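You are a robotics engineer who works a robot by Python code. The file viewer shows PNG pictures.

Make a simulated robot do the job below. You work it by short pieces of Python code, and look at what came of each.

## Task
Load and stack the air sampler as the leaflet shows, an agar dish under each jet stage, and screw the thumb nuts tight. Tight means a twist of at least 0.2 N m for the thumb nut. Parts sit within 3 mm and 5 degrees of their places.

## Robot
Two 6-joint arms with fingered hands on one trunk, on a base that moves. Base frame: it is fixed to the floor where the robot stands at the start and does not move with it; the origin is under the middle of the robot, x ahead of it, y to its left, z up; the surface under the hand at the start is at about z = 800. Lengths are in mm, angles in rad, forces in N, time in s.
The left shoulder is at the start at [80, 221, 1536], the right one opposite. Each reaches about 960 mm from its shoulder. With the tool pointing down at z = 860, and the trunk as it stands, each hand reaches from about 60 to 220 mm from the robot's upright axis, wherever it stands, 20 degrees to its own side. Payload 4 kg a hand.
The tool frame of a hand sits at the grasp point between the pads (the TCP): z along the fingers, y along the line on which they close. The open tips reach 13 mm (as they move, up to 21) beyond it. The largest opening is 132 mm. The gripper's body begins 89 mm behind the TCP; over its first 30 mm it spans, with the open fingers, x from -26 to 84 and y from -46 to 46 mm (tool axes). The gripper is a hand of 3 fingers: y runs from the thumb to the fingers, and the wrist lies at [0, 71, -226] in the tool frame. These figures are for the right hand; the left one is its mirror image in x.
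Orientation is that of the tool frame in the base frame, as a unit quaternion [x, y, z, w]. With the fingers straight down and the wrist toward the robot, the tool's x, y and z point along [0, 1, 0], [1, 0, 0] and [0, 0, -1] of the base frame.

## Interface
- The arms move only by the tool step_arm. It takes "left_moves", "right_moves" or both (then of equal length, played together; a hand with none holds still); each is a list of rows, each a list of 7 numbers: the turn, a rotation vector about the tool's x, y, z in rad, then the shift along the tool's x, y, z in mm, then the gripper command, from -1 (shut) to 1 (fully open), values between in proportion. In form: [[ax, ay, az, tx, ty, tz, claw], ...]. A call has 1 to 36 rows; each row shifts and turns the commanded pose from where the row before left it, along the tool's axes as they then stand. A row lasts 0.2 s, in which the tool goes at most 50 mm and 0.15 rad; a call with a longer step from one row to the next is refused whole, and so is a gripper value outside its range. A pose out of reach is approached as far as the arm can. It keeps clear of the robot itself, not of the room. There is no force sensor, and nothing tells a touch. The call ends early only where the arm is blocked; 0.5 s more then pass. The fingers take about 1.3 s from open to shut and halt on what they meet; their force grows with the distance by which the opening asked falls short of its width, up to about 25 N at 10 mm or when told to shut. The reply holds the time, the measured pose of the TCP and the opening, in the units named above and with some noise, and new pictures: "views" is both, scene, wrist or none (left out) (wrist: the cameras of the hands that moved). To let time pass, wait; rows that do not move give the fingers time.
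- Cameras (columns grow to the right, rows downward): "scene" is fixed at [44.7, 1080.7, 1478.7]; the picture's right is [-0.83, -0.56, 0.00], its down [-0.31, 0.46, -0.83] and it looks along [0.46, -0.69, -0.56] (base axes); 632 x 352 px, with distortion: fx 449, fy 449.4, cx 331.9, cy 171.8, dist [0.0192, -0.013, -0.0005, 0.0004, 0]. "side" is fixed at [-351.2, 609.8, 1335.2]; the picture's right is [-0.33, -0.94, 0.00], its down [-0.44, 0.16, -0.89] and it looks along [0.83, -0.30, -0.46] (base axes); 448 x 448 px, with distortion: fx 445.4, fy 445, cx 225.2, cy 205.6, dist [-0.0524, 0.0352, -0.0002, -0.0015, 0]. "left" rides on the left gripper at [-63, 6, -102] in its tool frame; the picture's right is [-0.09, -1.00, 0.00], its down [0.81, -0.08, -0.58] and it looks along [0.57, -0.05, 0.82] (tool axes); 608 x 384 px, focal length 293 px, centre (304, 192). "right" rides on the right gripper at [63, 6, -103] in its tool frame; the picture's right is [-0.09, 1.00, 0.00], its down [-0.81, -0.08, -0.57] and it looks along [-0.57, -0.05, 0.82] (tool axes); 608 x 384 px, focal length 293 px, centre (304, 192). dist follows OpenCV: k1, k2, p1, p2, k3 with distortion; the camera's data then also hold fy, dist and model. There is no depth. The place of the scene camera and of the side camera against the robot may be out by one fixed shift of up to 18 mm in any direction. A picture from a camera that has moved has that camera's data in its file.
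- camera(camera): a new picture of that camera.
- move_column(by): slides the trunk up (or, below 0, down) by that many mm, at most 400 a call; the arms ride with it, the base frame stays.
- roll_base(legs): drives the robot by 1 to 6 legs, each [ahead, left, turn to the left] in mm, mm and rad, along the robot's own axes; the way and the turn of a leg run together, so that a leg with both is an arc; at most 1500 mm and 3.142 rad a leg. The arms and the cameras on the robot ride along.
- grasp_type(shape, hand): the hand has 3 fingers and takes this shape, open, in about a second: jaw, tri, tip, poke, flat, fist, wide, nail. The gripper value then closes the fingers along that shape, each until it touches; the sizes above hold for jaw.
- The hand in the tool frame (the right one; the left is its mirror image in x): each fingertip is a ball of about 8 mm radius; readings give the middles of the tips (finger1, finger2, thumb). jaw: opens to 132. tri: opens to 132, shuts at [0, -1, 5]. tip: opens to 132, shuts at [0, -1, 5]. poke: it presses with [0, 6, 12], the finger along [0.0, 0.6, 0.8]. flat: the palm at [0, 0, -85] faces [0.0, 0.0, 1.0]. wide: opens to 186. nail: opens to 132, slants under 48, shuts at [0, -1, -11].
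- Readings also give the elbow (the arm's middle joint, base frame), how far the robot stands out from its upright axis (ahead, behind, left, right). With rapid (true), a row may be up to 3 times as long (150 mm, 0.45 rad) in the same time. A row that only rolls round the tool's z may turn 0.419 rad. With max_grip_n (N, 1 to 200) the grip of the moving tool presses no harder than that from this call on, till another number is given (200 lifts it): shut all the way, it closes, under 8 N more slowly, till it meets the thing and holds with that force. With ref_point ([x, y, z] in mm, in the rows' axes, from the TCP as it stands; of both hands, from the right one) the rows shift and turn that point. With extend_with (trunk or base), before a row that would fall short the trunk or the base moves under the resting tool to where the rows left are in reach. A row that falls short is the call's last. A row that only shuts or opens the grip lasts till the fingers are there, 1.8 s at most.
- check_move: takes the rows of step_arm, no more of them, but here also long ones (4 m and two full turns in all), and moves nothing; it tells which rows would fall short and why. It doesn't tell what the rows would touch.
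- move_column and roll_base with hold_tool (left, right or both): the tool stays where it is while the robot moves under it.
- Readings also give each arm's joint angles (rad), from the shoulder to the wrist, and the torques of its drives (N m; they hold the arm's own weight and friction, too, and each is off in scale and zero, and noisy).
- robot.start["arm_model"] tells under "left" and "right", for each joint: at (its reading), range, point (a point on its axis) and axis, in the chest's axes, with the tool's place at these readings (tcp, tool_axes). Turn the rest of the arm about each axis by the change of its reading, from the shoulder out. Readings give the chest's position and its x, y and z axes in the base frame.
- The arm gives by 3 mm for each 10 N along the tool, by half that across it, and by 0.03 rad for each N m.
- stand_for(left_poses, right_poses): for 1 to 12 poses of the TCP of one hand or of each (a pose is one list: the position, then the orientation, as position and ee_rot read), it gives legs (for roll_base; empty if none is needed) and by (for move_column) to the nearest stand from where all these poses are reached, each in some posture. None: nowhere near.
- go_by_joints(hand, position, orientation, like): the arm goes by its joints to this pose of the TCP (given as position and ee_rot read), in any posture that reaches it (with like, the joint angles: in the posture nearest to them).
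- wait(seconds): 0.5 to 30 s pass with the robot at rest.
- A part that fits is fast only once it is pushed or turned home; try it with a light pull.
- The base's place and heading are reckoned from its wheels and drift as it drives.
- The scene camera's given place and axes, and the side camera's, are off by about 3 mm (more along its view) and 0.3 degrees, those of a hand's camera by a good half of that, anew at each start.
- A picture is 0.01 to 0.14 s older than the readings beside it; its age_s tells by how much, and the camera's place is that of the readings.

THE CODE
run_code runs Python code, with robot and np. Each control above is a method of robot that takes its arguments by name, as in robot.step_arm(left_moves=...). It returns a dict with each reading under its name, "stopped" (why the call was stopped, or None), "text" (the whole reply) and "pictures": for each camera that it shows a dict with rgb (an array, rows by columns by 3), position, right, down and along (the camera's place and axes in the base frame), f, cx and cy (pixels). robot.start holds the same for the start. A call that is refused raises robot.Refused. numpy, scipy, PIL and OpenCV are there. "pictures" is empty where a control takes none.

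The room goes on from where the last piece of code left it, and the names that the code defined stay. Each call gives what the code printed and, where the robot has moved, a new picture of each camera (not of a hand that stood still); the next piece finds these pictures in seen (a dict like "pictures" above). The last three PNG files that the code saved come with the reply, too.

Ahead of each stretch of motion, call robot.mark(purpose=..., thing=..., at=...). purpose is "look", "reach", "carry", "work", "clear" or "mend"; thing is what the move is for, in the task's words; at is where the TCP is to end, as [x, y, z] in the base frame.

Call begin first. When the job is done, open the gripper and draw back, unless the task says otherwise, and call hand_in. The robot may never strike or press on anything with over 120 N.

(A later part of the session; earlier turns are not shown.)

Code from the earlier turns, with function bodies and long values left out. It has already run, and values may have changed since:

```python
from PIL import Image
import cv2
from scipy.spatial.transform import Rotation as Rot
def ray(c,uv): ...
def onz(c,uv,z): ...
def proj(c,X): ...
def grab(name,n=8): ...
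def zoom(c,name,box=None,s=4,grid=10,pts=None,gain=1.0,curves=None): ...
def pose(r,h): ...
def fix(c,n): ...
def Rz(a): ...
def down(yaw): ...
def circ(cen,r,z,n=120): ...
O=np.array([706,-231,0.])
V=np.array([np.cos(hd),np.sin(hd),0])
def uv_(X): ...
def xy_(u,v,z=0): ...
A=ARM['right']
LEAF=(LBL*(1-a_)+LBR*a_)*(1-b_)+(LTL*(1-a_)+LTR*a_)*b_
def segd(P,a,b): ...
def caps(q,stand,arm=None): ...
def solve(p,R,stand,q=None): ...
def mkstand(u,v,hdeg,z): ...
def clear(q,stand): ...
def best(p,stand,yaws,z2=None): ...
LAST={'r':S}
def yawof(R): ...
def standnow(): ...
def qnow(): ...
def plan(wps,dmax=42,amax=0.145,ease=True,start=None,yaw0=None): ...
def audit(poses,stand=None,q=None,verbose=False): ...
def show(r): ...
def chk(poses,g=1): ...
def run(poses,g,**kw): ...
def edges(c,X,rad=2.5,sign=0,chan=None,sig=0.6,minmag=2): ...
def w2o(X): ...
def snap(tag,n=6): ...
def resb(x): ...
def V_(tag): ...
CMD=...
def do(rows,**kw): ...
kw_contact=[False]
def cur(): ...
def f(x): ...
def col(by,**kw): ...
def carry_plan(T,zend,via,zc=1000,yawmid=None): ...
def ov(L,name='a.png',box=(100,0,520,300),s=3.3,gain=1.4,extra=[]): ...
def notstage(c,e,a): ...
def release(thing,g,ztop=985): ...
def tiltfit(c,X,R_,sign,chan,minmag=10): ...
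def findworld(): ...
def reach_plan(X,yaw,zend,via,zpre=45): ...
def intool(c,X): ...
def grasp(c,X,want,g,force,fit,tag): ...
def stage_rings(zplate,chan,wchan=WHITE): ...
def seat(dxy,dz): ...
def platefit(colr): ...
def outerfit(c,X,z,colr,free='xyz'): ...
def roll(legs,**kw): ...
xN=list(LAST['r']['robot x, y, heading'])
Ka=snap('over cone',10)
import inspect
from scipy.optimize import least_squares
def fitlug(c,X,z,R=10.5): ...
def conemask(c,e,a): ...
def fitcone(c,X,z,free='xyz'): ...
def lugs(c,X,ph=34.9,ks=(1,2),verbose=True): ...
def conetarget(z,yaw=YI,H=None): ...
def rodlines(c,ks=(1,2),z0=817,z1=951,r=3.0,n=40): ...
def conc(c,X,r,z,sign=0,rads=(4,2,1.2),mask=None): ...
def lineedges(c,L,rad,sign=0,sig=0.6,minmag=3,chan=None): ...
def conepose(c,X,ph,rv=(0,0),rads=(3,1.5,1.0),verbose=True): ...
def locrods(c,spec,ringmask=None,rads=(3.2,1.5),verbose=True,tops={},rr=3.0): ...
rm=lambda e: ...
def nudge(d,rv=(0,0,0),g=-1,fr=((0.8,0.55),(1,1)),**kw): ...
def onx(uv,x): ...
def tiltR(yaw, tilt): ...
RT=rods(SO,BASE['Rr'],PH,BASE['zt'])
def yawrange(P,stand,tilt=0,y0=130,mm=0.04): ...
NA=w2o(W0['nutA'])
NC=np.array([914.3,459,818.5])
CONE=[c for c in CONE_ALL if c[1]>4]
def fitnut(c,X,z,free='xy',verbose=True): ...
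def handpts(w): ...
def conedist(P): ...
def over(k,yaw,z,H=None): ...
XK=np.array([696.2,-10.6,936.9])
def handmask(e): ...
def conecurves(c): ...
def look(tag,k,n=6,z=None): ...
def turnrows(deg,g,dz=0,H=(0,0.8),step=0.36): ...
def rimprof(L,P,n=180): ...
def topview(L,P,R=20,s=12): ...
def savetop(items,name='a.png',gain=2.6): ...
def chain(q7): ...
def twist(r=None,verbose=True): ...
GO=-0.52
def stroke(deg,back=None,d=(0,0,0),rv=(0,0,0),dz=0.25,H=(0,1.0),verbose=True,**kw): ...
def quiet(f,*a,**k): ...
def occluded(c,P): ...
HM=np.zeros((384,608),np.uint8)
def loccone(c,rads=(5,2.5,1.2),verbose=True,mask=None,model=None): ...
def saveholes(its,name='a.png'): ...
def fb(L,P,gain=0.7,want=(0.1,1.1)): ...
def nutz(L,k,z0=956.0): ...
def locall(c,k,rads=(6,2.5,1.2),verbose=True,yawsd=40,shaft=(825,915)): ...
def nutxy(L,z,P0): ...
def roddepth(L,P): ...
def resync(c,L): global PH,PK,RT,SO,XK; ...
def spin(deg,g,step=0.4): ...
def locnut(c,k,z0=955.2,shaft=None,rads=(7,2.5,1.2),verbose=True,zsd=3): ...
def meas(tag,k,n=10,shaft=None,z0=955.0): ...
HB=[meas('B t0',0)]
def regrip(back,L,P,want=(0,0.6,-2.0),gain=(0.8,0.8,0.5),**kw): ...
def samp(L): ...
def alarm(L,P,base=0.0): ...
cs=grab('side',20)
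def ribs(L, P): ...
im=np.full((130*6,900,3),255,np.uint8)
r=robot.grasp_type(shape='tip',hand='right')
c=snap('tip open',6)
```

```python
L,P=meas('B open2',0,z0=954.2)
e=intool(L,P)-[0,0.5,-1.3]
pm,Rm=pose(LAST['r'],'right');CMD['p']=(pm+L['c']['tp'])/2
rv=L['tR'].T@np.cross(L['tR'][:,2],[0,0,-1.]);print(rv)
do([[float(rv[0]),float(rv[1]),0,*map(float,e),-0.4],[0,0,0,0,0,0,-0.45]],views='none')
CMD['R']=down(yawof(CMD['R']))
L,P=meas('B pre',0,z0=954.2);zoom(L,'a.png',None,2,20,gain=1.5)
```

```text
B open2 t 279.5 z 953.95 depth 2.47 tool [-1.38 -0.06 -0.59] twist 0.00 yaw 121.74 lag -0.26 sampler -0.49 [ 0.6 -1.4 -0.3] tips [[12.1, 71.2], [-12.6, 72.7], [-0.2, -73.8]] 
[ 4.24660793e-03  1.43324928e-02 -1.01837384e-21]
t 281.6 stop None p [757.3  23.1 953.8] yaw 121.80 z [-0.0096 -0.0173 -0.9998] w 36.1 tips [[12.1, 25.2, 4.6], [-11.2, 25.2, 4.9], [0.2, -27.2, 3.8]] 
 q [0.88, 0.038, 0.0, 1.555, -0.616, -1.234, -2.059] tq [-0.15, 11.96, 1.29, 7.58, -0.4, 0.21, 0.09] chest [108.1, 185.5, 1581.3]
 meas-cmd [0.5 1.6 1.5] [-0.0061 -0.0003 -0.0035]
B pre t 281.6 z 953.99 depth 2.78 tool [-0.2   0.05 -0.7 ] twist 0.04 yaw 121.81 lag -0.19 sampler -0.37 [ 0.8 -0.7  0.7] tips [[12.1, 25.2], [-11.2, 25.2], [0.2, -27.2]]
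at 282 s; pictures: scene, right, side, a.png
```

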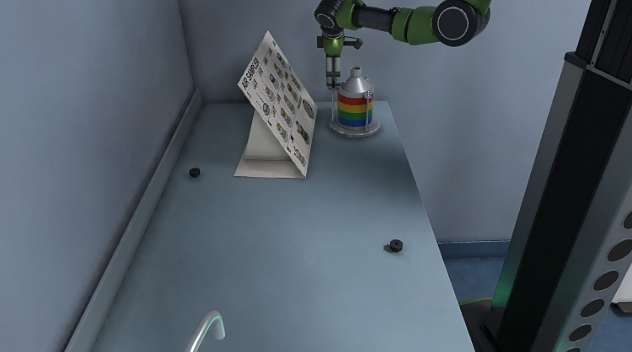

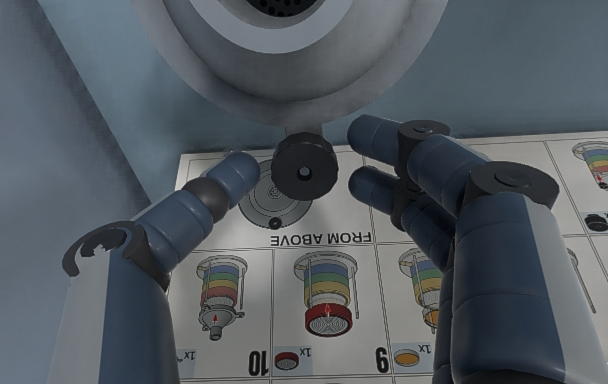

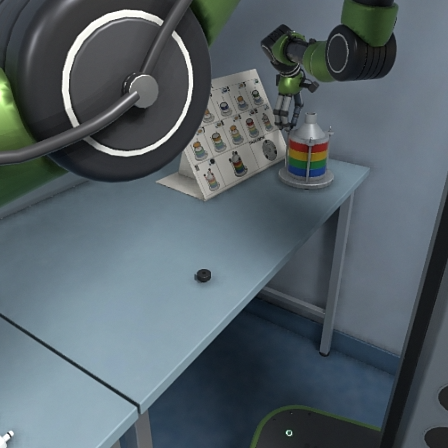

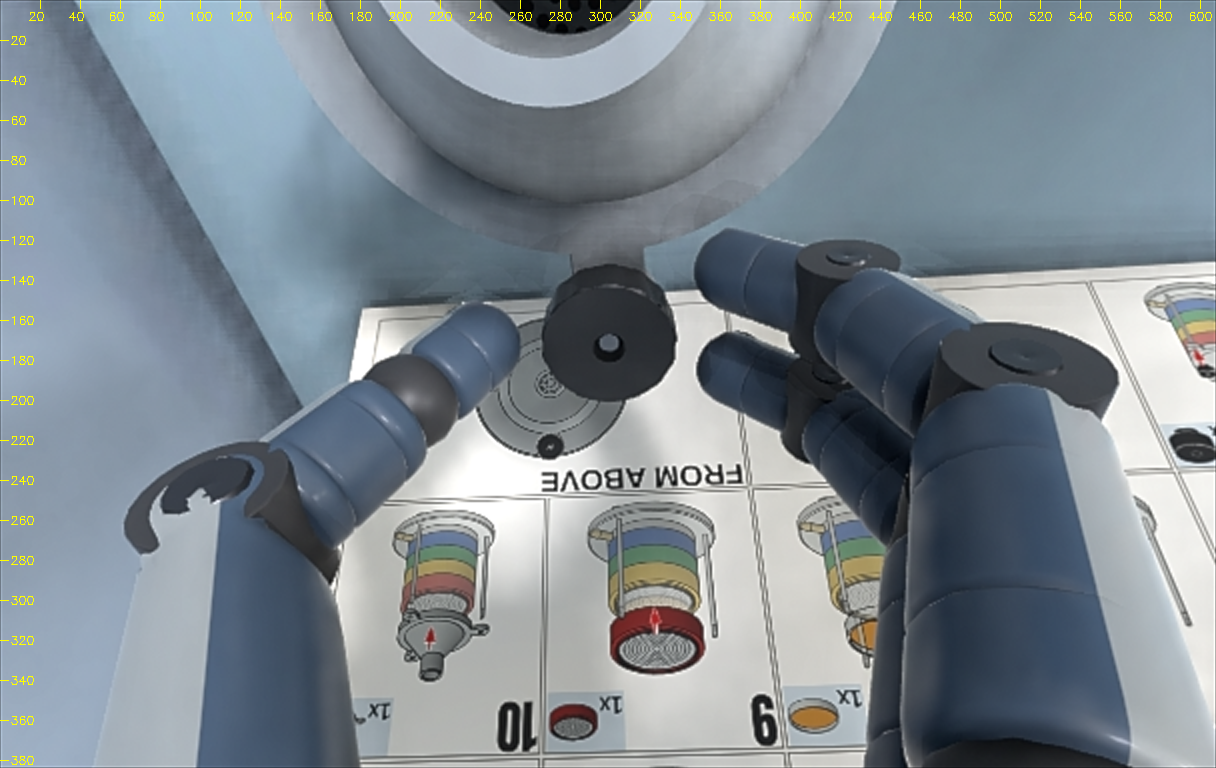

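```python
def conefree(c,X0=None,verbose=True):
    X0=XK if X0 is None else X0
    x=np.r_[X0,0,0];Rm=lambda x:Rot.from_rotvec([x[3]*1e-3,x[4]*1e-3,0]).as_matrix()
    for rad in (8,4,2,1.2):
        E=[]
        for cen,r,sg in CONE[:4]:
            P=circ(cen,r,cen[2],300)@Rm(x).T+x[:3];e,ok=edges(c,P,rad,sign=sg,minmag=4)
            if cen[2]==0: ok&=~occluded(c,P)
            ii=np.clip(np.nan_to_num(e).round().astype(int),0,[607,383]);ok&=HM[ii[:,1],ii[:,0]]==0
            E.append(ray(c,e[ok]))
        def f(x):
            R_=Rm(x);o=R_.T@(c['position']-x[:3]);out=[]
            for (cen,r,sg),e in zip(CONE[:4],E):
                d=e@R_;t=(cen[2]-o[2])/d[:,2];P=o+d*t[:,None];out.append((np.hypot(P[:,0],P[:,1])-r)*(110/np.maximum(t,60)))
            return np.concatenate(out)
        s=least_squares(f,x,loss='cauchy',f_scale=0.1 if rad<3 else 0.5);x=s.x
    if verbose: print(c['tag'],'cone',x[:3].round(2),'normal mrad',(Rm(x)[:2,2]*1e3).round(1),'res %.3f'%np.median(np.abs(s.fun)),'read tilt',(c['tR'][:2,2]*1e3).round(1))
    return x
for t in ('B back1','B s8','B s10','B back','B t0','B t1','B t2','B t3','B u0','B u1','B u2','B u3','B u4','B v0','B v1','B v2','B open','B open2','B pre'): conefree(V_(t))
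c_now=grab('scene',16);c_side=grab('side',16)
zoom(c_side,'b.png',(275,105,340,195),10,10,gain=1.3);zoom(c_now,'a.png',(320,60,390,140),11,10,gain=1.5)
```

```text
B back1 cone [697.   -10.69 936.77] normal mrad [0.  1.9] res 0.024 read tilt [ 1.6 -5.2]
B s8 cone [695.47  -9.86 937.03] normal mrad [0.9 2.6] res 0.028 read tilt [ 1.1 -1.5]
B s10 cone [696.52 -10.73 937.22] normal mrad [-1.5  0.5] res 0.030 read tilt [0.8 0.7]
B back cone [697.63 -12.17 936.26] normal mrad [-3.3  3. ] res 0.025 read tilt [ 0.5 -2.4]
B t0 cone [697.67 -11.85 936.9 ] normal mrad [ 0.7 -0.4] res 0.027 read tilt [1.  0.1]
B t1 cone [697.46 -12.28 937.43] normal mrad [1.1 1.7] res 0.025 read tilt [-3.6  0.5]
B t2 cone [697.35 -11.22 936.98] normal mrad [-0.8  1.5] res 0.029 read tilt [-0.8 -2.5]
B t3 cone [697.92 -12.06 937.01] normal mrad [0.6 1.1] res 0.025 read tilt [-0.7  3.8]
B u0 cone [697.04 -11.76 937.08] normal mrad [2.6 2. ] res 0.029 read tilt [-3.4 -2.4]
B u1 cone [697.89 -12.75 936.91] normal mrad [0.7 0.2] res 0.023 read tilt [-2.1  1.8]
B u2 cone [697.3  -11.41 937.29] normal mrad [1.1 0.5] res 0.029 read tilt [ 4.3 -0.1]
B u3 cone [697.45 -10.95 936.08] normal mrad [0.7 1.6] res 0.023 read tilt [-2.3  1.6]
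B u4 cone [696.61 -11.73 936.98] normal mrad [-0.2  1.6] res 0.031 read tilt [-1.6  1.2]
B v0 cone [696.62 -12.18 937.71] normal mrad [1.3 3. ] res 0.025 read tilt [-0.3 -0.4]
B v1 cone [696.96 -12.03 936.66] normal mrad [3.  4.5] res 0.035 read tilt [-2.   0.9]
B v2 cone [695.96 -12.17 936.84] normal mrad [1.9 2.9] res 0.023 read tilt [-3.5  4.2]
B open cone [697.54 -13.16 936.98] normal mrad [2.4 3.5] res 0.022 read tilt [0.4 4.4]
B open2 cone [697.59 -13.2  937.52] normal mrad [9.7 6.4] res 0.025 read tilt [1.4 5.8]
B pre cone [697.84 -12.56 938.54] normal mrad [9.3 7.9] res 0.023 read tilt [-10.  -14.8]
at 282 s; pictures: b.png, a.png
```

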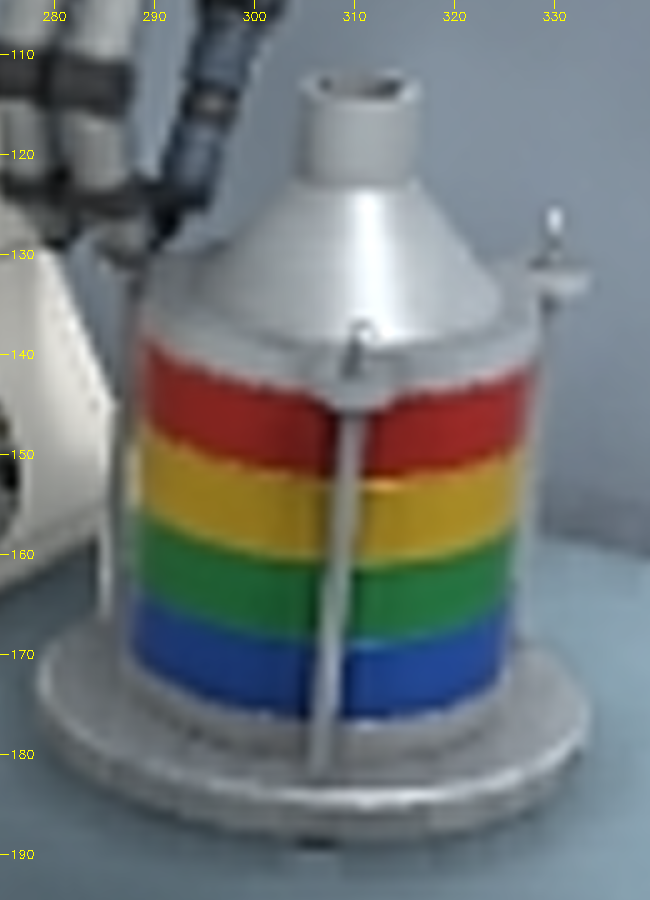

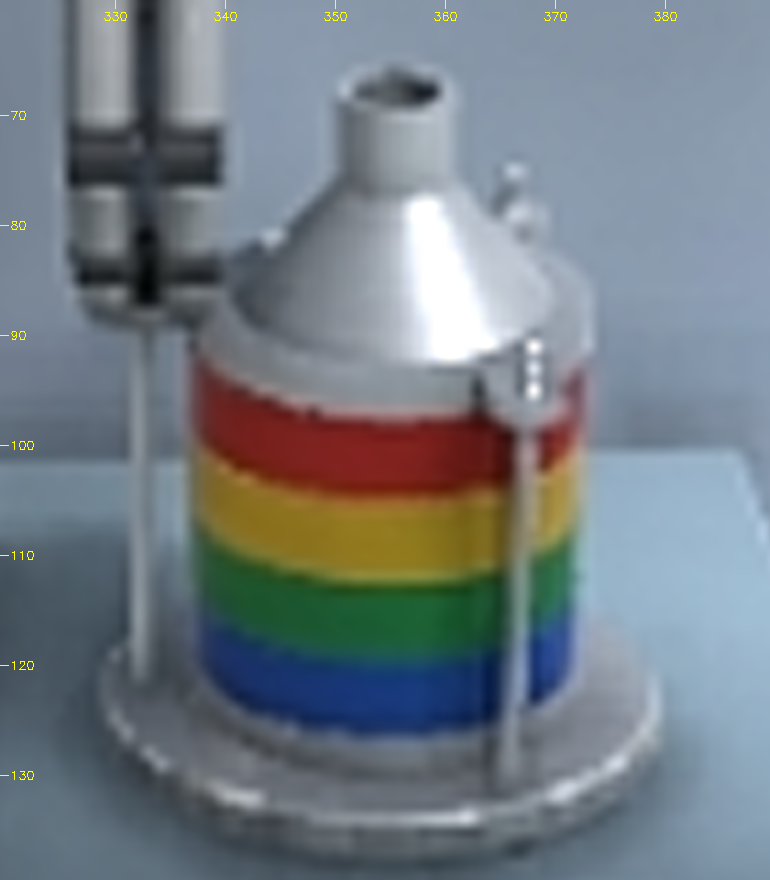

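```python
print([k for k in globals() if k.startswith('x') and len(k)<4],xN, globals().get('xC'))
print('origin',uv_([0,0,0]),'RT',[uv_(p) for p in RT],'base',LAST['r']['robot x, y, heading'])
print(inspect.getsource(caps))
for u,v in ((640,-130),(620,-90),(610,-50),(660,-60),(700,-60),(610,-16)):
    for z in (1581,1520,1460):
        st=mkstand(u,v,48.6,z);print(u,v,z,best([NC[0],NC[1],817],st,range(70,200,15),z2=900))
```

```text
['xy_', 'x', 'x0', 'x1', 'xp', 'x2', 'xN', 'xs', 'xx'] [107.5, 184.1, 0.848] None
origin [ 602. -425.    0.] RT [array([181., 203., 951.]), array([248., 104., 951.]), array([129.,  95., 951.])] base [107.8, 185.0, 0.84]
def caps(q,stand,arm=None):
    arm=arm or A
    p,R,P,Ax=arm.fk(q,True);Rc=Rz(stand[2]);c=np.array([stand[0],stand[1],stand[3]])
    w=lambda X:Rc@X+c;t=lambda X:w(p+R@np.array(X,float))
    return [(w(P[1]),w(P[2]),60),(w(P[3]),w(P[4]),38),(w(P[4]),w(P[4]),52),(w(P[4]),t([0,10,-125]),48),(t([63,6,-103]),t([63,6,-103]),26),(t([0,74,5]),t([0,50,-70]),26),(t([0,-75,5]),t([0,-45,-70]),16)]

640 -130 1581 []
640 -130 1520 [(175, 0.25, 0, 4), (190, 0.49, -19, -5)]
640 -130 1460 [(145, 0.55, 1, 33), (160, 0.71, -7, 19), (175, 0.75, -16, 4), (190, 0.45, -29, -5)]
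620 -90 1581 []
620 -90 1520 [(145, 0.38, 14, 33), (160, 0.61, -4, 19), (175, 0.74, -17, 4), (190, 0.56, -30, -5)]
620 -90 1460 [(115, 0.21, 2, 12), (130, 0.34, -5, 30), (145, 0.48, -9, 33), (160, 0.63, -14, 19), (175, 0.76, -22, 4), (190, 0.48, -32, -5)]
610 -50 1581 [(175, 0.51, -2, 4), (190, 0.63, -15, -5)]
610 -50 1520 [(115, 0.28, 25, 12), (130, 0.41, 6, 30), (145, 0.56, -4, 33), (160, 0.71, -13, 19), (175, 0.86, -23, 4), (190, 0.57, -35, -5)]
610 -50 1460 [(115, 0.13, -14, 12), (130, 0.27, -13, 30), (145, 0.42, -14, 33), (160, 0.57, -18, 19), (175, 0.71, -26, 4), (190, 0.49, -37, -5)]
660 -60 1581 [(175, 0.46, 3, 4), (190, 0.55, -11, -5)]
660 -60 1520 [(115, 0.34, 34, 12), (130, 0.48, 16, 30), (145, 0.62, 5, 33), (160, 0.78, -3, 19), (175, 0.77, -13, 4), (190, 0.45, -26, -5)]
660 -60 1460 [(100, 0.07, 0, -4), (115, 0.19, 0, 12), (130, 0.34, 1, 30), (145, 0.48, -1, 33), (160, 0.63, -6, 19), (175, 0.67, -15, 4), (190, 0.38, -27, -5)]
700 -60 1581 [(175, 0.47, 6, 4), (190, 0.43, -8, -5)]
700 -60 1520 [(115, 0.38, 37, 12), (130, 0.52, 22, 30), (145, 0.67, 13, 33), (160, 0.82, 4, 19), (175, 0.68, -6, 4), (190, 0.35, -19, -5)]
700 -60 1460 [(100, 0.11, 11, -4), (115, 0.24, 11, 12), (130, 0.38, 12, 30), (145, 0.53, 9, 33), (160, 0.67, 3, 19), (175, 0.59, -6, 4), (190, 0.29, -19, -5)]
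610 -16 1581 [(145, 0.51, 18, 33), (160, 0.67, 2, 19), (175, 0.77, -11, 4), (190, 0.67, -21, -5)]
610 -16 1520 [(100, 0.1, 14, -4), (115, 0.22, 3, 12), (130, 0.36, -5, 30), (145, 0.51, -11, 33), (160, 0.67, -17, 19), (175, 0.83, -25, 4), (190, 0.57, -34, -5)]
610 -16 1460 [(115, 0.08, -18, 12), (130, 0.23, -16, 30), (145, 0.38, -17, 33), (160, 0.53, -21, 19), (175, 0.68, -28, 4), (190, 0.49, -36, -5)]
at 282 s; pictures: none, as the robot has not moved
```

```python
def yr2(P,st,y0):
    return yawrange(P,st,0,y0,0.06)
for u,v in ((690,-230),(740,-300),(780,-300),(740,-360),(780,-360),(820,-300),(820,-340)):
    st=mkstand(u,v,48.6,1581)
    print(u,v,[yr2([p[0],p[1],955],st,130) for p in RT],'A',yr2([NA[0],NA[1],817],st,130))
```

```text
690 -230 [[(-180, -70), (55, 160)], [(-165, -85), (60, 140)], [(-195, -90), (40, 145)]] A [(-85, 260)]
740 -300 [[(-180, 160)], [(-180, -75), (55, 160)], [(-190, -70), (30, 150)]] A [(-100, 245)]
780 -300 [[(40, 160)], [(-185, -75), (50, 155)], [(-195, 145)]] A [(-105, 240)]
740 -360 [[(65, 165)], [(-175, -65), (55, 165)], [(-185, 155)]] A [(-105, 240)]
780 -360 [[(-95, -95), (85, 165)], [(-180, -65), (45, 160)], [(-190, -80), (40, 150)]] A [(-110, 235)]
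820 -300 [[(-185, -90), (65, 155)], [(-185, -75), (40, 150)], [(-195, -85), (35, 145)]] A [(-115, 235)]
820 -340 [[(-110, -110), (90, 160)], [(-185, -65), (35, 155)], [(-100, -100), (60, 150)]] A [(-115, 230)]
at 282 s; pictures: none, as the robot has not moved
```

```python
def caps(q,stand,arm=None):
    arm=arm or A
    p,R,P,Ax=arm.fk(q,True);Rc=Rz(stand[2]);c=np.array([stand[0],stand[1],stand[3]])
    w=lambda X:Rc@X+c;t=lambda X:w(p+R@np.array(X,float))
    return [(w(P[1]),w(P[2]),60),(w(P[3]),w(P[4]),38),(w(P[4]),w(P[4]),52),(w(P[4]),t([0,10,-125]),48),(t([63,6,-103]),t([63,6,-103]),26),(t([0,32,0]),t([0,50,-55]),24),(t([0,-33,0]),t([0,-52,-55]),15)]
def detail(p,yaw,st):
    q,e=solve(p,down(yaw),st);cs=caps(q,st)
    return e<1e-3,round(A.margin(q).min(),2),q.round(2),[int(segd(LEAF,a,b)-r) for a,b,r in cs],[int(min(663-(X-O)@V-r for X in (a,b))) for a,b,r in cs]
print(np.array([uv_(x) for x in LEAF]).min(0),np.array([uv_(x) for x in LEAF]).max(0))
for u,v in ((690,-50),(690,-30),(660,-30),(660,-10)):
  for z in (1581,1560,1540):
    for y in (122,130,140):
        d=detail([NC[0],NC[1],817],y,mkstand(u,v,48.6,z))
        if d[0]: print(u,v,z,y,*d[1:])
```

```text
[ 34. 251. 801.] [ 468.  440. 1065.]
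690 -50 1560 140 0.43 [ 0.18  0.54  0.46 -0.83 -1.02 -1.32] [182, 30, 87, 91, 117, 185, 220] [303, 57, 43, 32, 114, 61, 49]
690 -50 1540 122 0.39 [ 0.18  0.6   0.43 -0.75 -1.23 -1.13] [167, 37, 108, 112, 115, 199, 206] [286, 35, 21, 25, 114, 50, 64]
690 -50 1540 130 0.53 [ 0.18  0.52  0.56 -0.77 -1.19 -1.27] [167, 27, 99, 103, 115, 193, 213] [308, 45, 31, 30, 115, 56, 58]
690 -50 1540 140 0.65 [ 0.18  0.45  0.68 -0.78 -1.11 -1.43] [171, 19, 87, 91, 117, 186, 220] [329, 57, 43, 32, 114, 61, 49]
690 -30 1581 140 0.38 [ 0.18  0.52  0.41 -0.86 -0.98 -1.26] [188, 36, 87, 91, 117, 186, 220] [288, 57, 43, 32, 114, 61, 49]
690 -30 1560 122 0.39 [ 0.18  0.56  0.42 -0.76 -1.2  -1.1 ] [172, 42, 108, 112, 115, 199, 206] [277, 35, 21, 25, 114, 50, 64]
690 -30 1560 130 0.52 [ 0.18  0.49  0.56 -0.78 -1.16 -1.23] [170, 31, 99, 103, 115, 193, 213] [300, 45, 31, 30, 115, 56, 58]
690 -30 1560 140 0.64 [ 0.18  0.42  0.67 -0.79 -1.08 -1.39] [174, 22, 87, 91, 117, 186, 220] [321, 57, 43, 32, 114, 61, 49]
690 -30 1540 122 0.63 [ 0.18  0.47  0.66 -0.73 -1.31 -1.2 ] [156, 26, 108, 112, 115, 199, 206] [306, 35, 21, 25, 114, 50, 64]
690 -30 1540 130 0.71 [ 0.18  0.42  0.74 -0.75 -1.25 -1.32] [160, 21, 99, 103, 115, 193, 213] [321, 45, 31, 30, 115, 56, 58]
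690 -30 1540 140 0.79 [ 0.18  0.37  0.83 -0.76 -1.16 -1.47] [167, 15, 87, 91, 117, 186, 220] [339, 57, 43, 32, 114, 61, 49]
660 -30 1581 140 0.33 [ 0.12  0.55  0.36 -0.86 -1.   -1.2 ] [188, 35, 87, 91, 117, 186, 220] [281, 57, 43, 32, 114, 61, 49]
660 -30 1560 122 0.34 [ 0.12  0.58  0.38 -0.74 -1.22 -1.04] [172, 41, 108, 112, 115, 199, 206] [271, 35, 21, 25, 114, 50, 64]
660 -30 1560 130 0.5 [ 0.12  0.5   0.53 -0.77 -1.19 -1.18] [169, 28, 99, 103, 115, 193, 213] [296, 45, 31, 30, 115, 56, 58]
660 -30 1560 140 0.62 [ 0.12  0.43  0.66 -0.79 -1.12 -1.34] [171, 18, 87, 91, 117, 186, 220] [318, 57, 43, 32, 114, 61, 49]
660 -30 1540 122 0.61 [ 0.12  0.48  0.64 -0.71 -1.34 -1.15] [153, 21, 108, 112, 115, 199, 206] [303, 35, 21, 25, 114, 50, 64]
660 -30 1540 130 0.69 [ 0.12  0.43  0.73 -0.74 -1.28 -1.27] [157, 15, 99, 103, 115, 193, 213] [319, 45, 31, 30, 115, 56, 58]
660 -30 1540 140 0.78 [ 0.12  0.37  0.81 -0.76 -1.19 -1.42] [164, 9, 87, 91, 117, 186, 220] [336, 57, 43, 32, 114, 61, 49]
660 -10 1581 122 0.26 [ 0.12  0.59  0.29 -0.77 -1.16 -0.98] [183, 51, 108, 112, 115, 199, 206] [250, 35, 21, 25, 114, 50, 64]
660 -10 1581 130 0.46 [ 0.11  0.48  0.49 -0.78 -1.15 -1.13] [175, 35, 99, 103, 115, 193, 213] [282, 45, 31, 30, 115, 56, 58]
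660 -10 1581 140 0.59 [ 0.11  0.4   0.62 -0.81 -1.08 -1.29] [176, 23, 87, 91, 117, 186, 220] [306, 57, 43, 32, 114, 61, 49]
660 -10 1560 122 0.6 [ 0.12  0.44  0.64 -0.72 -1.31 -1.12] [158, 26, 108, 112, 115, 199, 206] [295, 35, 21, 25, 114, 50, 64]
660 -10 1560 130 0.68 [ 0.11  0.39  0.72 -0.75 -1.25 -1.24] [161, 20, 99, 103, 115, 193, 213] [310, 45, 31, 30, 115, 56, 58]
660 -10 1560 140 0.77 [ 0.11  0.34  0.8  -0.77 -1.16 -1.38] [167, 12, 87, 91, 117, 185, 220] [328, 57, 43, 32, 114, 61, 49]
660 -10 1540 122 0.62 [ 0.12  0.38  0.8  -0.7  -1.38 -1.19] [148, 14, 108, 112, 115, 199, 206] [313, 35, 21, 25, 114, 50, 64]
660 -10 1540 130 0.69 [ 0.11  0.34  0.86 -0.73 -1.32 -1.3 ] [153, 10, 99, 103, 115, 193, 213] [327, 45, 31, 30, 115, 56, 58]
660 -10 1540 140 0.78 [ 0.11  0.3   0.93 -0.75 -1.22 -1.45] [161, 5, 87, 91, 117, 186, 220] [342, 57, 43, 32, 114, 61, 49]
at 282 s; pictures: none, as the robot has not moved
```

```python
print('foot corner',uv_(onz(Ka,[178,191.5],802)),uv_(onz(Ka,[96,0],802)),uv_(onz(Ka,[45,205],802)),uv_(onz(Ka,[73,191],802)),uv_(onz(Ka,[0,90],802)))
sc=fix(grab('scene',10),'scene')
for px in ((235,177),(306,178),(246,159),(286,160)): print(px,uv_(w2o(onz(sc,px,802))))
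zoom(sc,'a.png',(170,20,340,200),6,10,gain=1.4)
zoom(Ka,'b.png',(0,0,260,330),3.5,20,gain=1.0)
```

```text
foot corner [451. 484. 802.] [468. 353. 802.] [335. 472. 802.] [368. 465. 802.] [375. 383. 802.]
(235, 177) [456. 477. 802.]
(306, 178) [470. 289. 802.]
(246, 159) [368. 457. 802.]
(286, 160) [378. 344. 802.]
at 282 s; pictures: a.png, b.png
```

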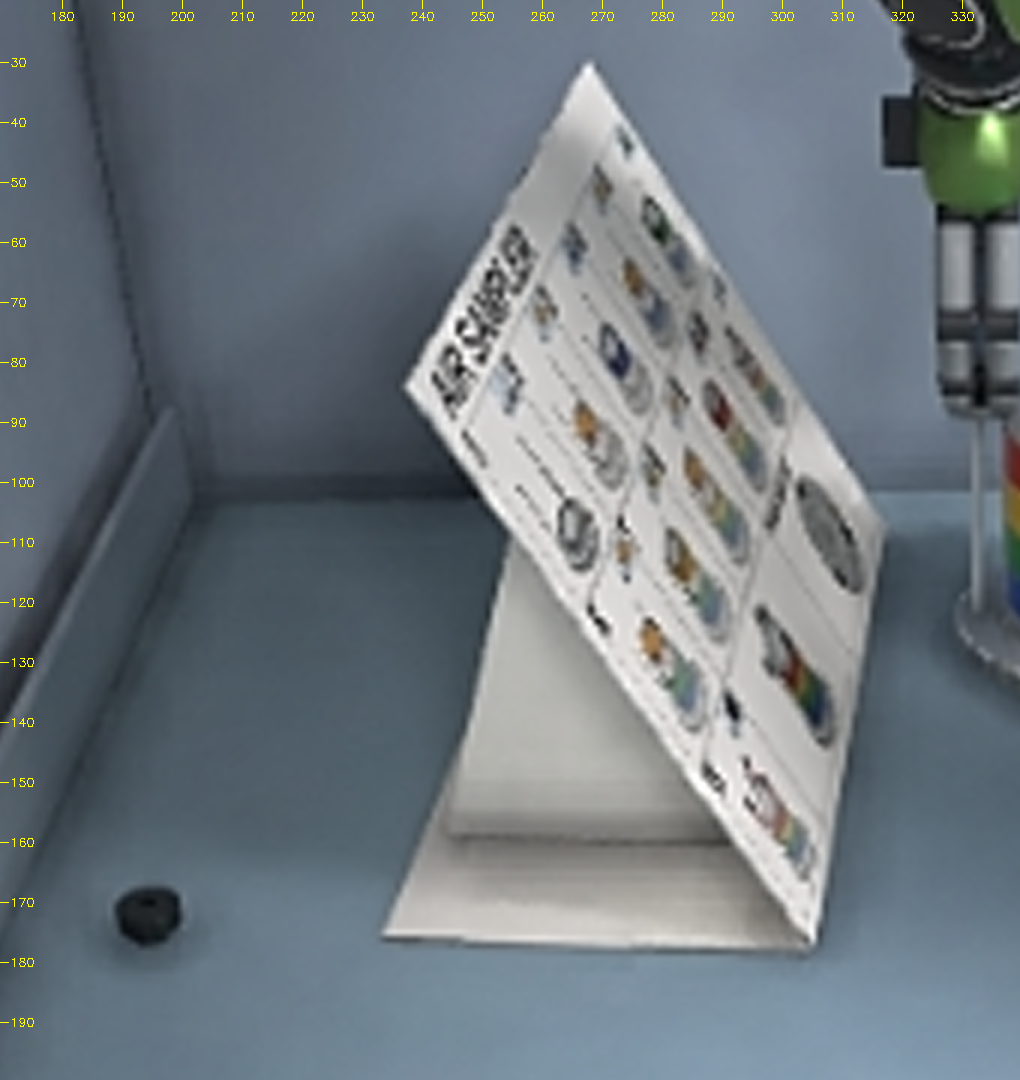

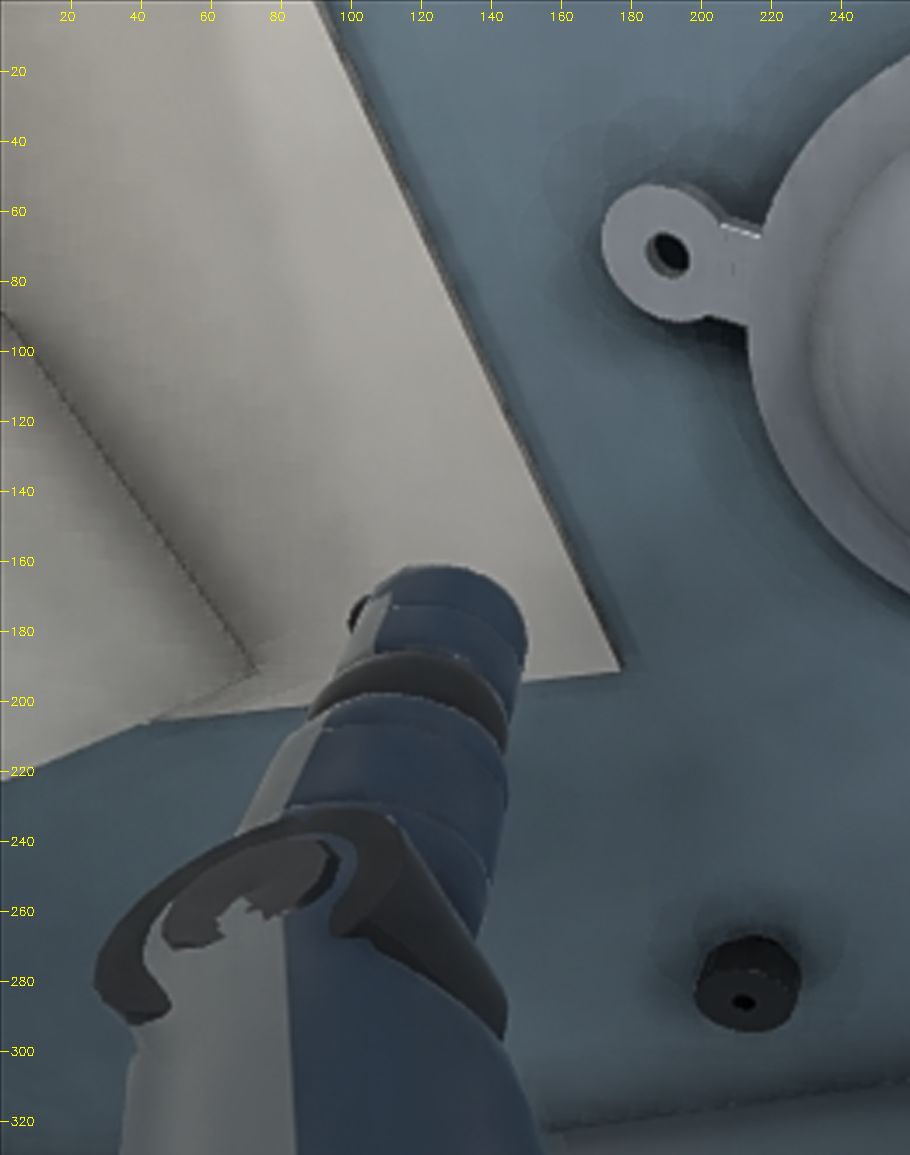

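```python
sN=standnow();bN=np.array(LAST['r']['robot x, y, heading'])
sC=mkstand(635,-16,np.degrees(sN[2]),sN[3]);dC=np.array([sC[0]-sN[0],sC[1]-sN[1],0]);print(dC,uv_([sN[0],sN[1],0]))
YNC=130
print(detail([NC[0],NC[1],817],YNC,sC))
pm,Rm=pose(LAST['r'],'right');c=V_('B pre')
CMD['p']=(pm+c['tp'])/2;CMD['R']=Rot.from_rotvec(np.array([-0.0135,0.0095,0])).as_matrix()@down(122.0);print(CMD['R'][:,2],Rm[:,2],c['tR'][:,2])
p,R=cur()
Tpre=np.array([*xy_(452,560,1112)])-dC
ps=plan([(p[0],p[1],1005,122),(*xy_(270,232,1065),127),(*Tpre,YNC+2)],dmax=46,yaw0=122)
audit(ps,verbose=True);chk(ps,-0.25)
HP=handpts(26);print([int(conedist(HP@R_.T+p_)) for p_,R_ in ps])
q=qnow()
for p_,R_ in ps: q,e=solve(p_,R_,sN,q)
print([tuple(int(v) for v in clear(q,(sN[0]+dC[0]*a,sN[1]+dC[1]*a,sN[2],sN[3]))) for a in np.linspace(0,1,11)])
ps2=plan([(*xy_(446,580,1020),YNC+1),(NC[0],NC[1],862,YNC),(NC[0],NC[1],817,YNC)],dmax=46,start=(Tpre+dC,down(YNC+2)),yaw0=YNC)
audit(ps2,sC,q,verbose=True)
```

```text
[205.28114212  79.74700459   0.        ] [ 690. -229.    0.]
(np.True_, np.float64(0.26), array([ 0.06,  0.58,  0.29, -0.8 , -1.11, -1.03]), [184, 43, 99, 103, 115, 193, 213], [259, 45, 31, 30, 115, 56, 58])
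[-0.00949957 -0.01349939 -0.99986375] [-0.00962605 -0.01729331 -0.99980412] [-0.01000449 -0.01483218 -0.99983995]
[180. 203. 976.] 122 [ 0.88  0.03  1.63 -0.59 -1.28 -2.1 ] 0.0 116 130
[ 184.  204. 1018.] 122 [ 0.87  0.03  1.76 -0.58 -1.39 -2.17] 0.0 135 135
[ 218.  214. 1044.] 124 [ 0.79  0.    1.86 -0.59 -1.48 -2.17] 0.0 143 168
[ 256.  227. 1060.] 126 [ 0.68 -0.01  1.93 -0.61 -1.56 -2.15] 0.0 145 207
[ 295.  242. 1073.] 128 [ 0.57 -0.01  1.96 -0.64 -1.63 -2.1 ] 0.0 142 246
[ 334.  259. 1085.] 129 [ 0.46  0.01  1.98 -0.67 -1.71 -2.06] 0.0 137 284
[ 372.  276. 1095.] 130 [ 0.35  0.04  1.97 -0.7  -1.79 -2.01] 0.0 129 323
[ 411.  295. 1103.] 131 [ 0.25  0.09  1.94 -0.73 -1.85 -1.96] 0.0 120 320
[ 450.  315. 1109.] 132 [ 0.15  0.14  1.89 -0.75 -1.9  -1.9 ] 0.0 108 301
[ 488.  336. 1112.] 132 [ 0.07  0.21  1.81 -0.76 -1.94 -1.84] 0.0 94 280
[ 507.  347. 1112.] 132 [ 0.03  0.24  1.77 -0.76 -1.95 -1.81] 0.0 87 269
n 11 margin 0.05 leaflet 87 wall 131 ikerr 0.000 q_end [ 0.03  0.24  1.77 -0.76 -1.95 -1.81]
every row is in reach
[26, 43, 69, 97, 133, 170, 209, 249, 288, 324, 342]
[(87, 269), (68, 248), (51, 226), (38, 205), (32, 184), (35, 162), (46, 141), (57, 120), (70, 98), (86, 77), (104, 56)]
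[ 450.  566. 1092.] 132 [ 0.04  0.24  1.71 -0.75 -1.91 -1.76] 0.0 103 50
[ 448.  576. 1050.] 131 [ 0.05  0.24  1.58 -0.72 -1.82 -1.68] 0.0 89 39
[ 446.  581. 1008.] 131 [ 0.05  0.25  1.45 -0.71 -1.72 -1.59] 0.0 65 35
[444. 583. 966.] 131 [ 0.06  0.26  1.31 -0.7  -1.63 -1.51] 0.0 54 33
[443. 584. 923.] 130 [ 0.06  0.29  1.14 -0.7  -1.52 -1.42] 0.0 64 31
[442. 585. 881.] 130 [ 0.06  0.34  0.94 -0.71 -1.41 -1.32] 0.0 49 30
[442. 585. 838.] 130 [ 0.06  0.44  0.64 -0.74 -1.26 -1.18] 0.0 36 30
[442. 585. 817.] 130 [ 0.06  0.58  0.3  -0.8  -1.11 -1.03] 0.0 43 30
n 8 margin 0.10 leaflet 37 wall 31 ikerr 0.000 q_end [ 0.06  0.58  0.3  -0.8  -1.11 -1.03]
at 282 s; pictures: scene, side
```

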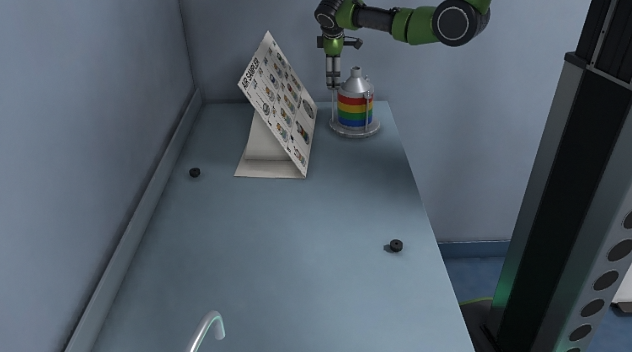

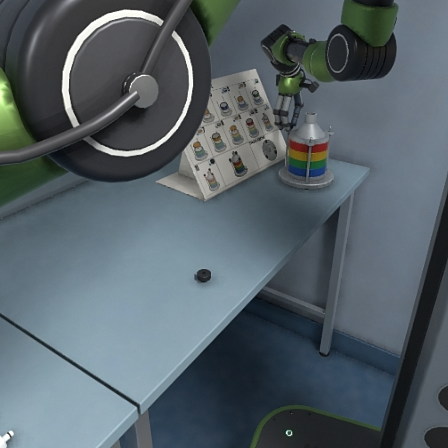

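```python
sC=mkstand(635,-13,np.degrees(sN[2]),sN[3]);dC=np.array([sC[0]-sN[0],sC[1]-sN[1],0])
Tpre=np.array([*xy_(452,558,1112)])-dC
ps=plan([(p[0],p[1],1005,122),(*xy_(270,232,1065),128),(*Tpre,136)],dmax=46,yaw0=122)
audit(ps)
kw_contact[0]=False
robot.mark(purpose='clear',thing='thumb nut',at=[float(p[0]),float(p[1]),1005.0])
robot.mark(purpose='reach',thing='thumb nut',at=[float(NC[0]),float(NC[1]),818.0])
run(ps,[-0.45]+[-0.25]*(len(ps)-1),views='none')
bN=np.array(LAST['r']['robot x, y, heading'])
lg=Rz(-sN[2])@dC;print(lg)
roll([[float(lg[0]),float(lg[1]),0.0]])
Nc1=snap('high over nutC',8);CMD['p']=Nc1['tp'].copy()
zoom(Nc1,'a.png',None,2,20,gain=1.5,pts=proj(Nc1,np.array([NC,xy_(451,484,802),xy_(459,440,1065)])))
```

```text
n 11 margin 0.09 leaflet 90 wall 131 ikerr 0.000 q_end [ 0.03  0.22  1.8  -0.76 -1.92 -1.86]
t 284.6 stop None p [ 678.4  368.8 1112.6] yaw 136.05 z [ 1.8e-03  8.0e-04 -1.0e+00] w 48.8 tips [[12.0, 31.6, 5.2], [-12.1, 32.8, 5.8], [-0.9, -34.0, 4.3]] 
 q [0.035, 0.204, 0.0, 1.822, -0.75, -1.918, -1.864] tq [0.01, 14.64, 0.99, 5.7, -0.3, 0.37, 0.09] chest [109.0, 185.5, 1581.6]
 meas-cmd [-0.3 -0.8  0.6] [ 0.0008 -0.0018  0.0009]
[ 198.46876669 -101.97447987    0.        ]
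t 287.2 stop None p [ 887.6  450.7 1112.3] yaw 136.16 z [ 0.0037  0.0016 -1.    ] w 48.8 tips [[12.0, 31.6, 5.2], [-12.1, 32.8, 5.8], [-0.9, -34.0, 4.3]] 
 q [0.035, 0.204, 0.0, 1.824, -0.75, -1.918, -1.864] tq [0.27, 14.56, 0.9, 5.87, -0.2, 0.19, 0.11] chest [317.4, 268.5, 1581.7]
base [317.6, 262.0, 0.843] None
 meas-cmd [-0.3  2.6  0.1]
tcp est [ 886.7  450.6 1112.5] z [ 0.0032  0.0024 -1.    ] yaw 136.07
at 287 s; pictures: scene, right, left, side, a.png
```

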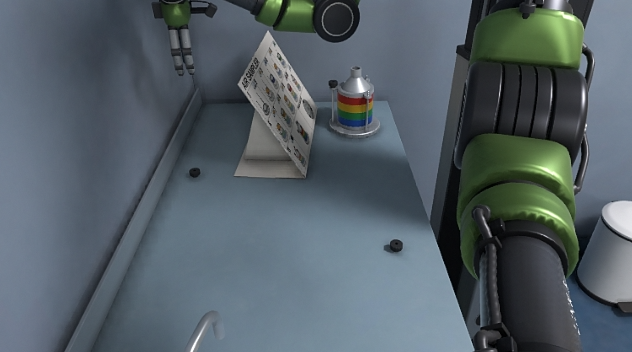

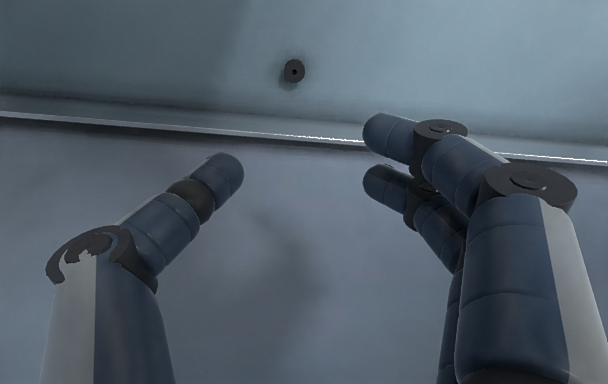

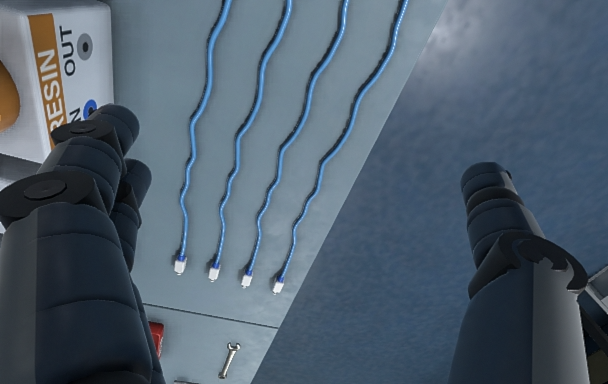

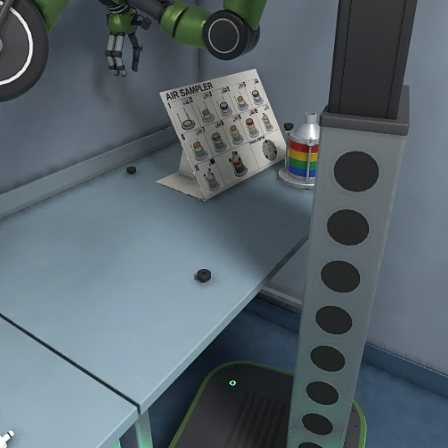

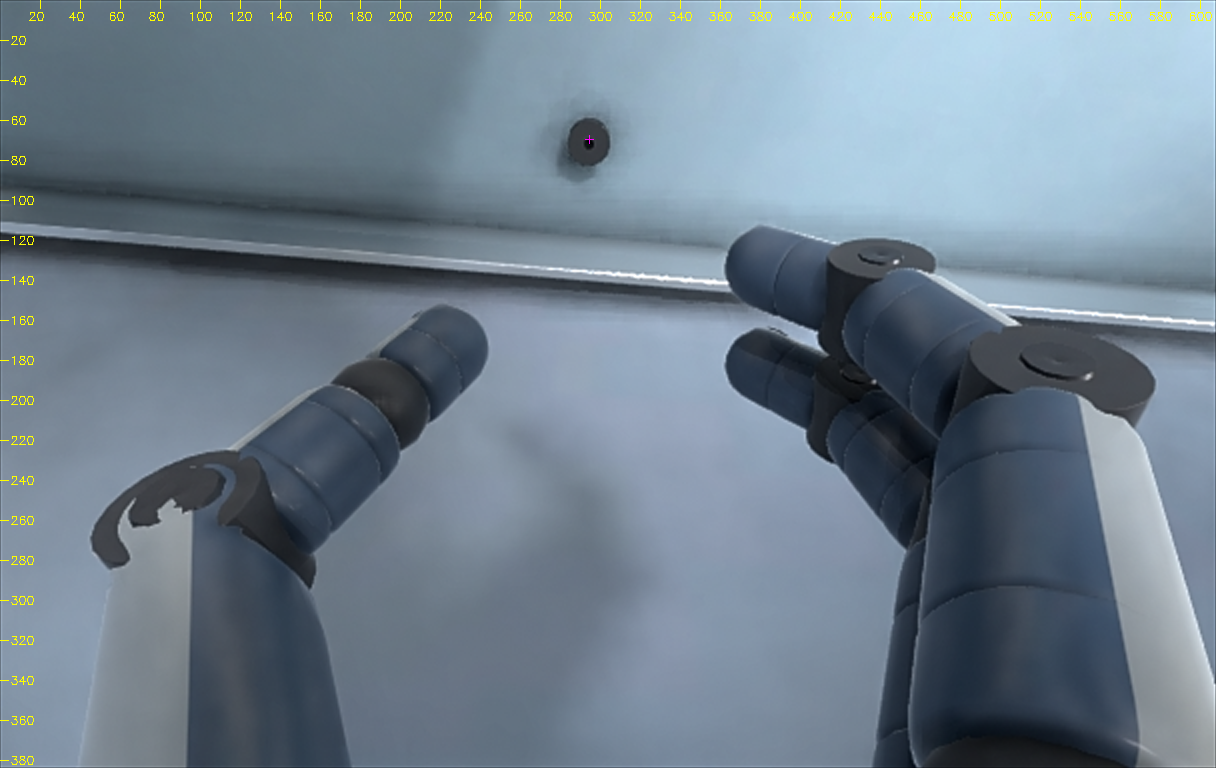

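```python
sc=fix(grab('scene',6),'scene')
for px in ((578,280),(600,305),(622,312)): print('bin foot',uv_(w2o(onz(sc,px,0))))
nc=onz(Nc1,[294.4,71.8],818.3);print(nc,NC)
ps=plan([(*(nc[:2]+(cur()[0][:2]-nc[:2])*0.15),1020,132),(nc[0],nc[1],862,YNC)],dmax=46,yaw0=136)
audit(ps+[(np.array([nc[0],nc[1],818.]),down(YNC))]);chk(ps+[(np.array([nc[0],nc[1],817.]),down(YNC))],-0.25)
run(ps,-0.25)
Nc2=snap('over nutC',8)
Xn=fitnut(Nc2,nc,818.2)
```

```text
bin foot [ 142. -867.    0.]
bin foot [ 278. -888.   -0.]
bin foot [ 317. -957.    0.]
[916.76798864 461.34049691 818.3       ] [914.3 459.  818.5]
n 8 margin 0.13 leaflet 42 wall 27 ikerr 0.000 q_end [ 0.06  0.55  0.37 -0.79 -1.14 -1.06]
every row is in reach
t 289.8 stop None p [918.6 461.7 862. ] yaw 129.99 z [ 0.0038  0.0014 -1.    ] w 48.8 tips [[12.0, 31.6, 5.2], [-12.1, 32.8, 5.8], [-0.9, -34.0, 4.3]] 
 q [0.065, 0.358, 0.0, 0.855, -0.716, -1.347, -1.269] tq [-0.25, 16.84, 0.96, 6.22, -0.38, -0.2, 0.21] chest [318.7, 267.7, 1581.9]
 meas-cmd [1.8 0.4 0. ] [ 0.0014 -0.0038 -0.0002]
tcp est [917.9 461.8 861.9] z [ 0.003   0.0031 -1.    ] yaw 129.95
hole [917.13 461.31   3.26 818.2 ] 0.06 180 rim [917.1  461.31  13.55 818.2 ] 0.13 151 in tool [ 1.12  0.13 43.68]
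at 290 s; pictures: scene, right, side
```

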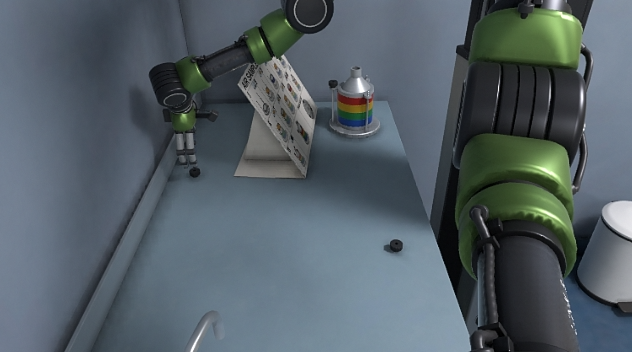

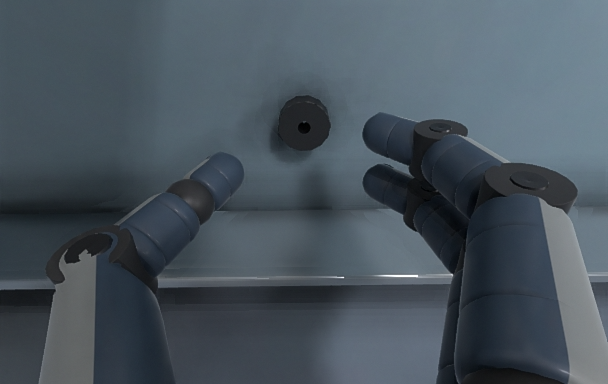

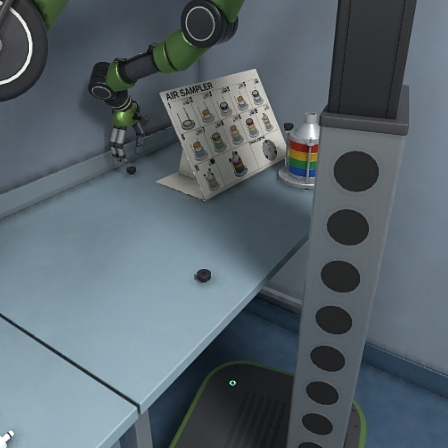

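```python
def picknut(c,X,tag):
    d=intool(c,X)-np.array([0.3,1.1,-1.0]);kw_contact[0]=False
    do([[0,0,0,float(d[0]*.8),float(d[1]*.8),float(d[2]*.58),-0.25],[0,0,0,float(d[0]*.2),float(d[1]*.2),float(d[2]*.42),-0.25]],views='none')
    c=snap(tag+' down',8);X=fitnut(c,X,X[2]);e=intool(c,X)-[0.3,1.1,-1.0]
    assert np.hypot(e[0],e[1])<3 and abs(e[2])<2,e
    do([[0,0,0,0,0,0,-1]],max_grip_n=12)
    c=snap(tag+' gripped',8);X=fitnut(c,X,X[2]);print('hole px',proj(c,X));return c,X
Nc3,Xn=picknut(Nc2,Xn,'nutC')
uv=proj(Nc3,Xn)
zoom(Nc3,'a.png',(uv[0]-100,uv[1]-70,uv[0]+100,uv[1]+50),6,10,gain=2.2,curves=[proj(Nc3,circ(Xn,13.35,Xn[2])),proj(Nc3,circ(Xn,13.7,Xn[2]-11))])
```

```text
t 291.7 stop None p [918.7 461.  817.3] yaw 129.99 z [ 0.005   0.0039 -1.    ] w 48.8 tips [[12.0, 31.6, 5.2], [-12.1, 32.8, 5.8], [-0.9, -34.0, 4.3]] 
 q [0.066, 0.515, 0.0, 0.433, -0.775, -1.15, -1.08] tq [-0.49, 17.15, 1.45, 5.55, -0.27, -0.4, 0.02] chest [318.6, 267.6, 1581.9]
 meas-cmd [ 1.4  0.8 -0. ] [ 0.0036 -0.004  -0.0002]
tcp est [918.1 460.8 817.6] z [ 0.0039  0.0044 -1.    ] yaw 129.96
hole [917.12 461.31   3.35 818.2 ] 0.0 180 rim [917.17 461.15  13.72 818.2 ] 0.13 133 in tool [ 0.37  1.04 -0.55]
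t 293.6 stop None p [918.7 461.  817.2] yaw 129.88 z [ 0.0038  0.0014 -1.    ] w 17.8 tips [[11.8, 17.7, 5.0], [-12.3, 17.5, 5.9], [0.2, -16.2, 4.6]] 
 q [0.066, 0.515, 0.0, 0.431, -0.777, -1.152, -1.08] tq [0.04, 17.74, 0.68, 5.11, -0.36, -0.32, 0.04] chest [318.9, 267.9, 1581.9]
 meas-cmd [ 1.1  0.6 -0.1] [ 0.0001 -0.0018 -0.002 ]
tcp est [918.1 460.7 817.5] z [ 0.0032  0.0028 -1.    ] yaw 129.90
hole [916.23 462.58   3.35 818.2 ] 0.05 180 rim [916.35 462.32  13.68 818.2 ] 0.1 101 in tool [ 0.21  2.6  -0.67]
hole px [310.17631168 172.6044901 ]
at 294 s; pictures: scene, right, side, a.png
```

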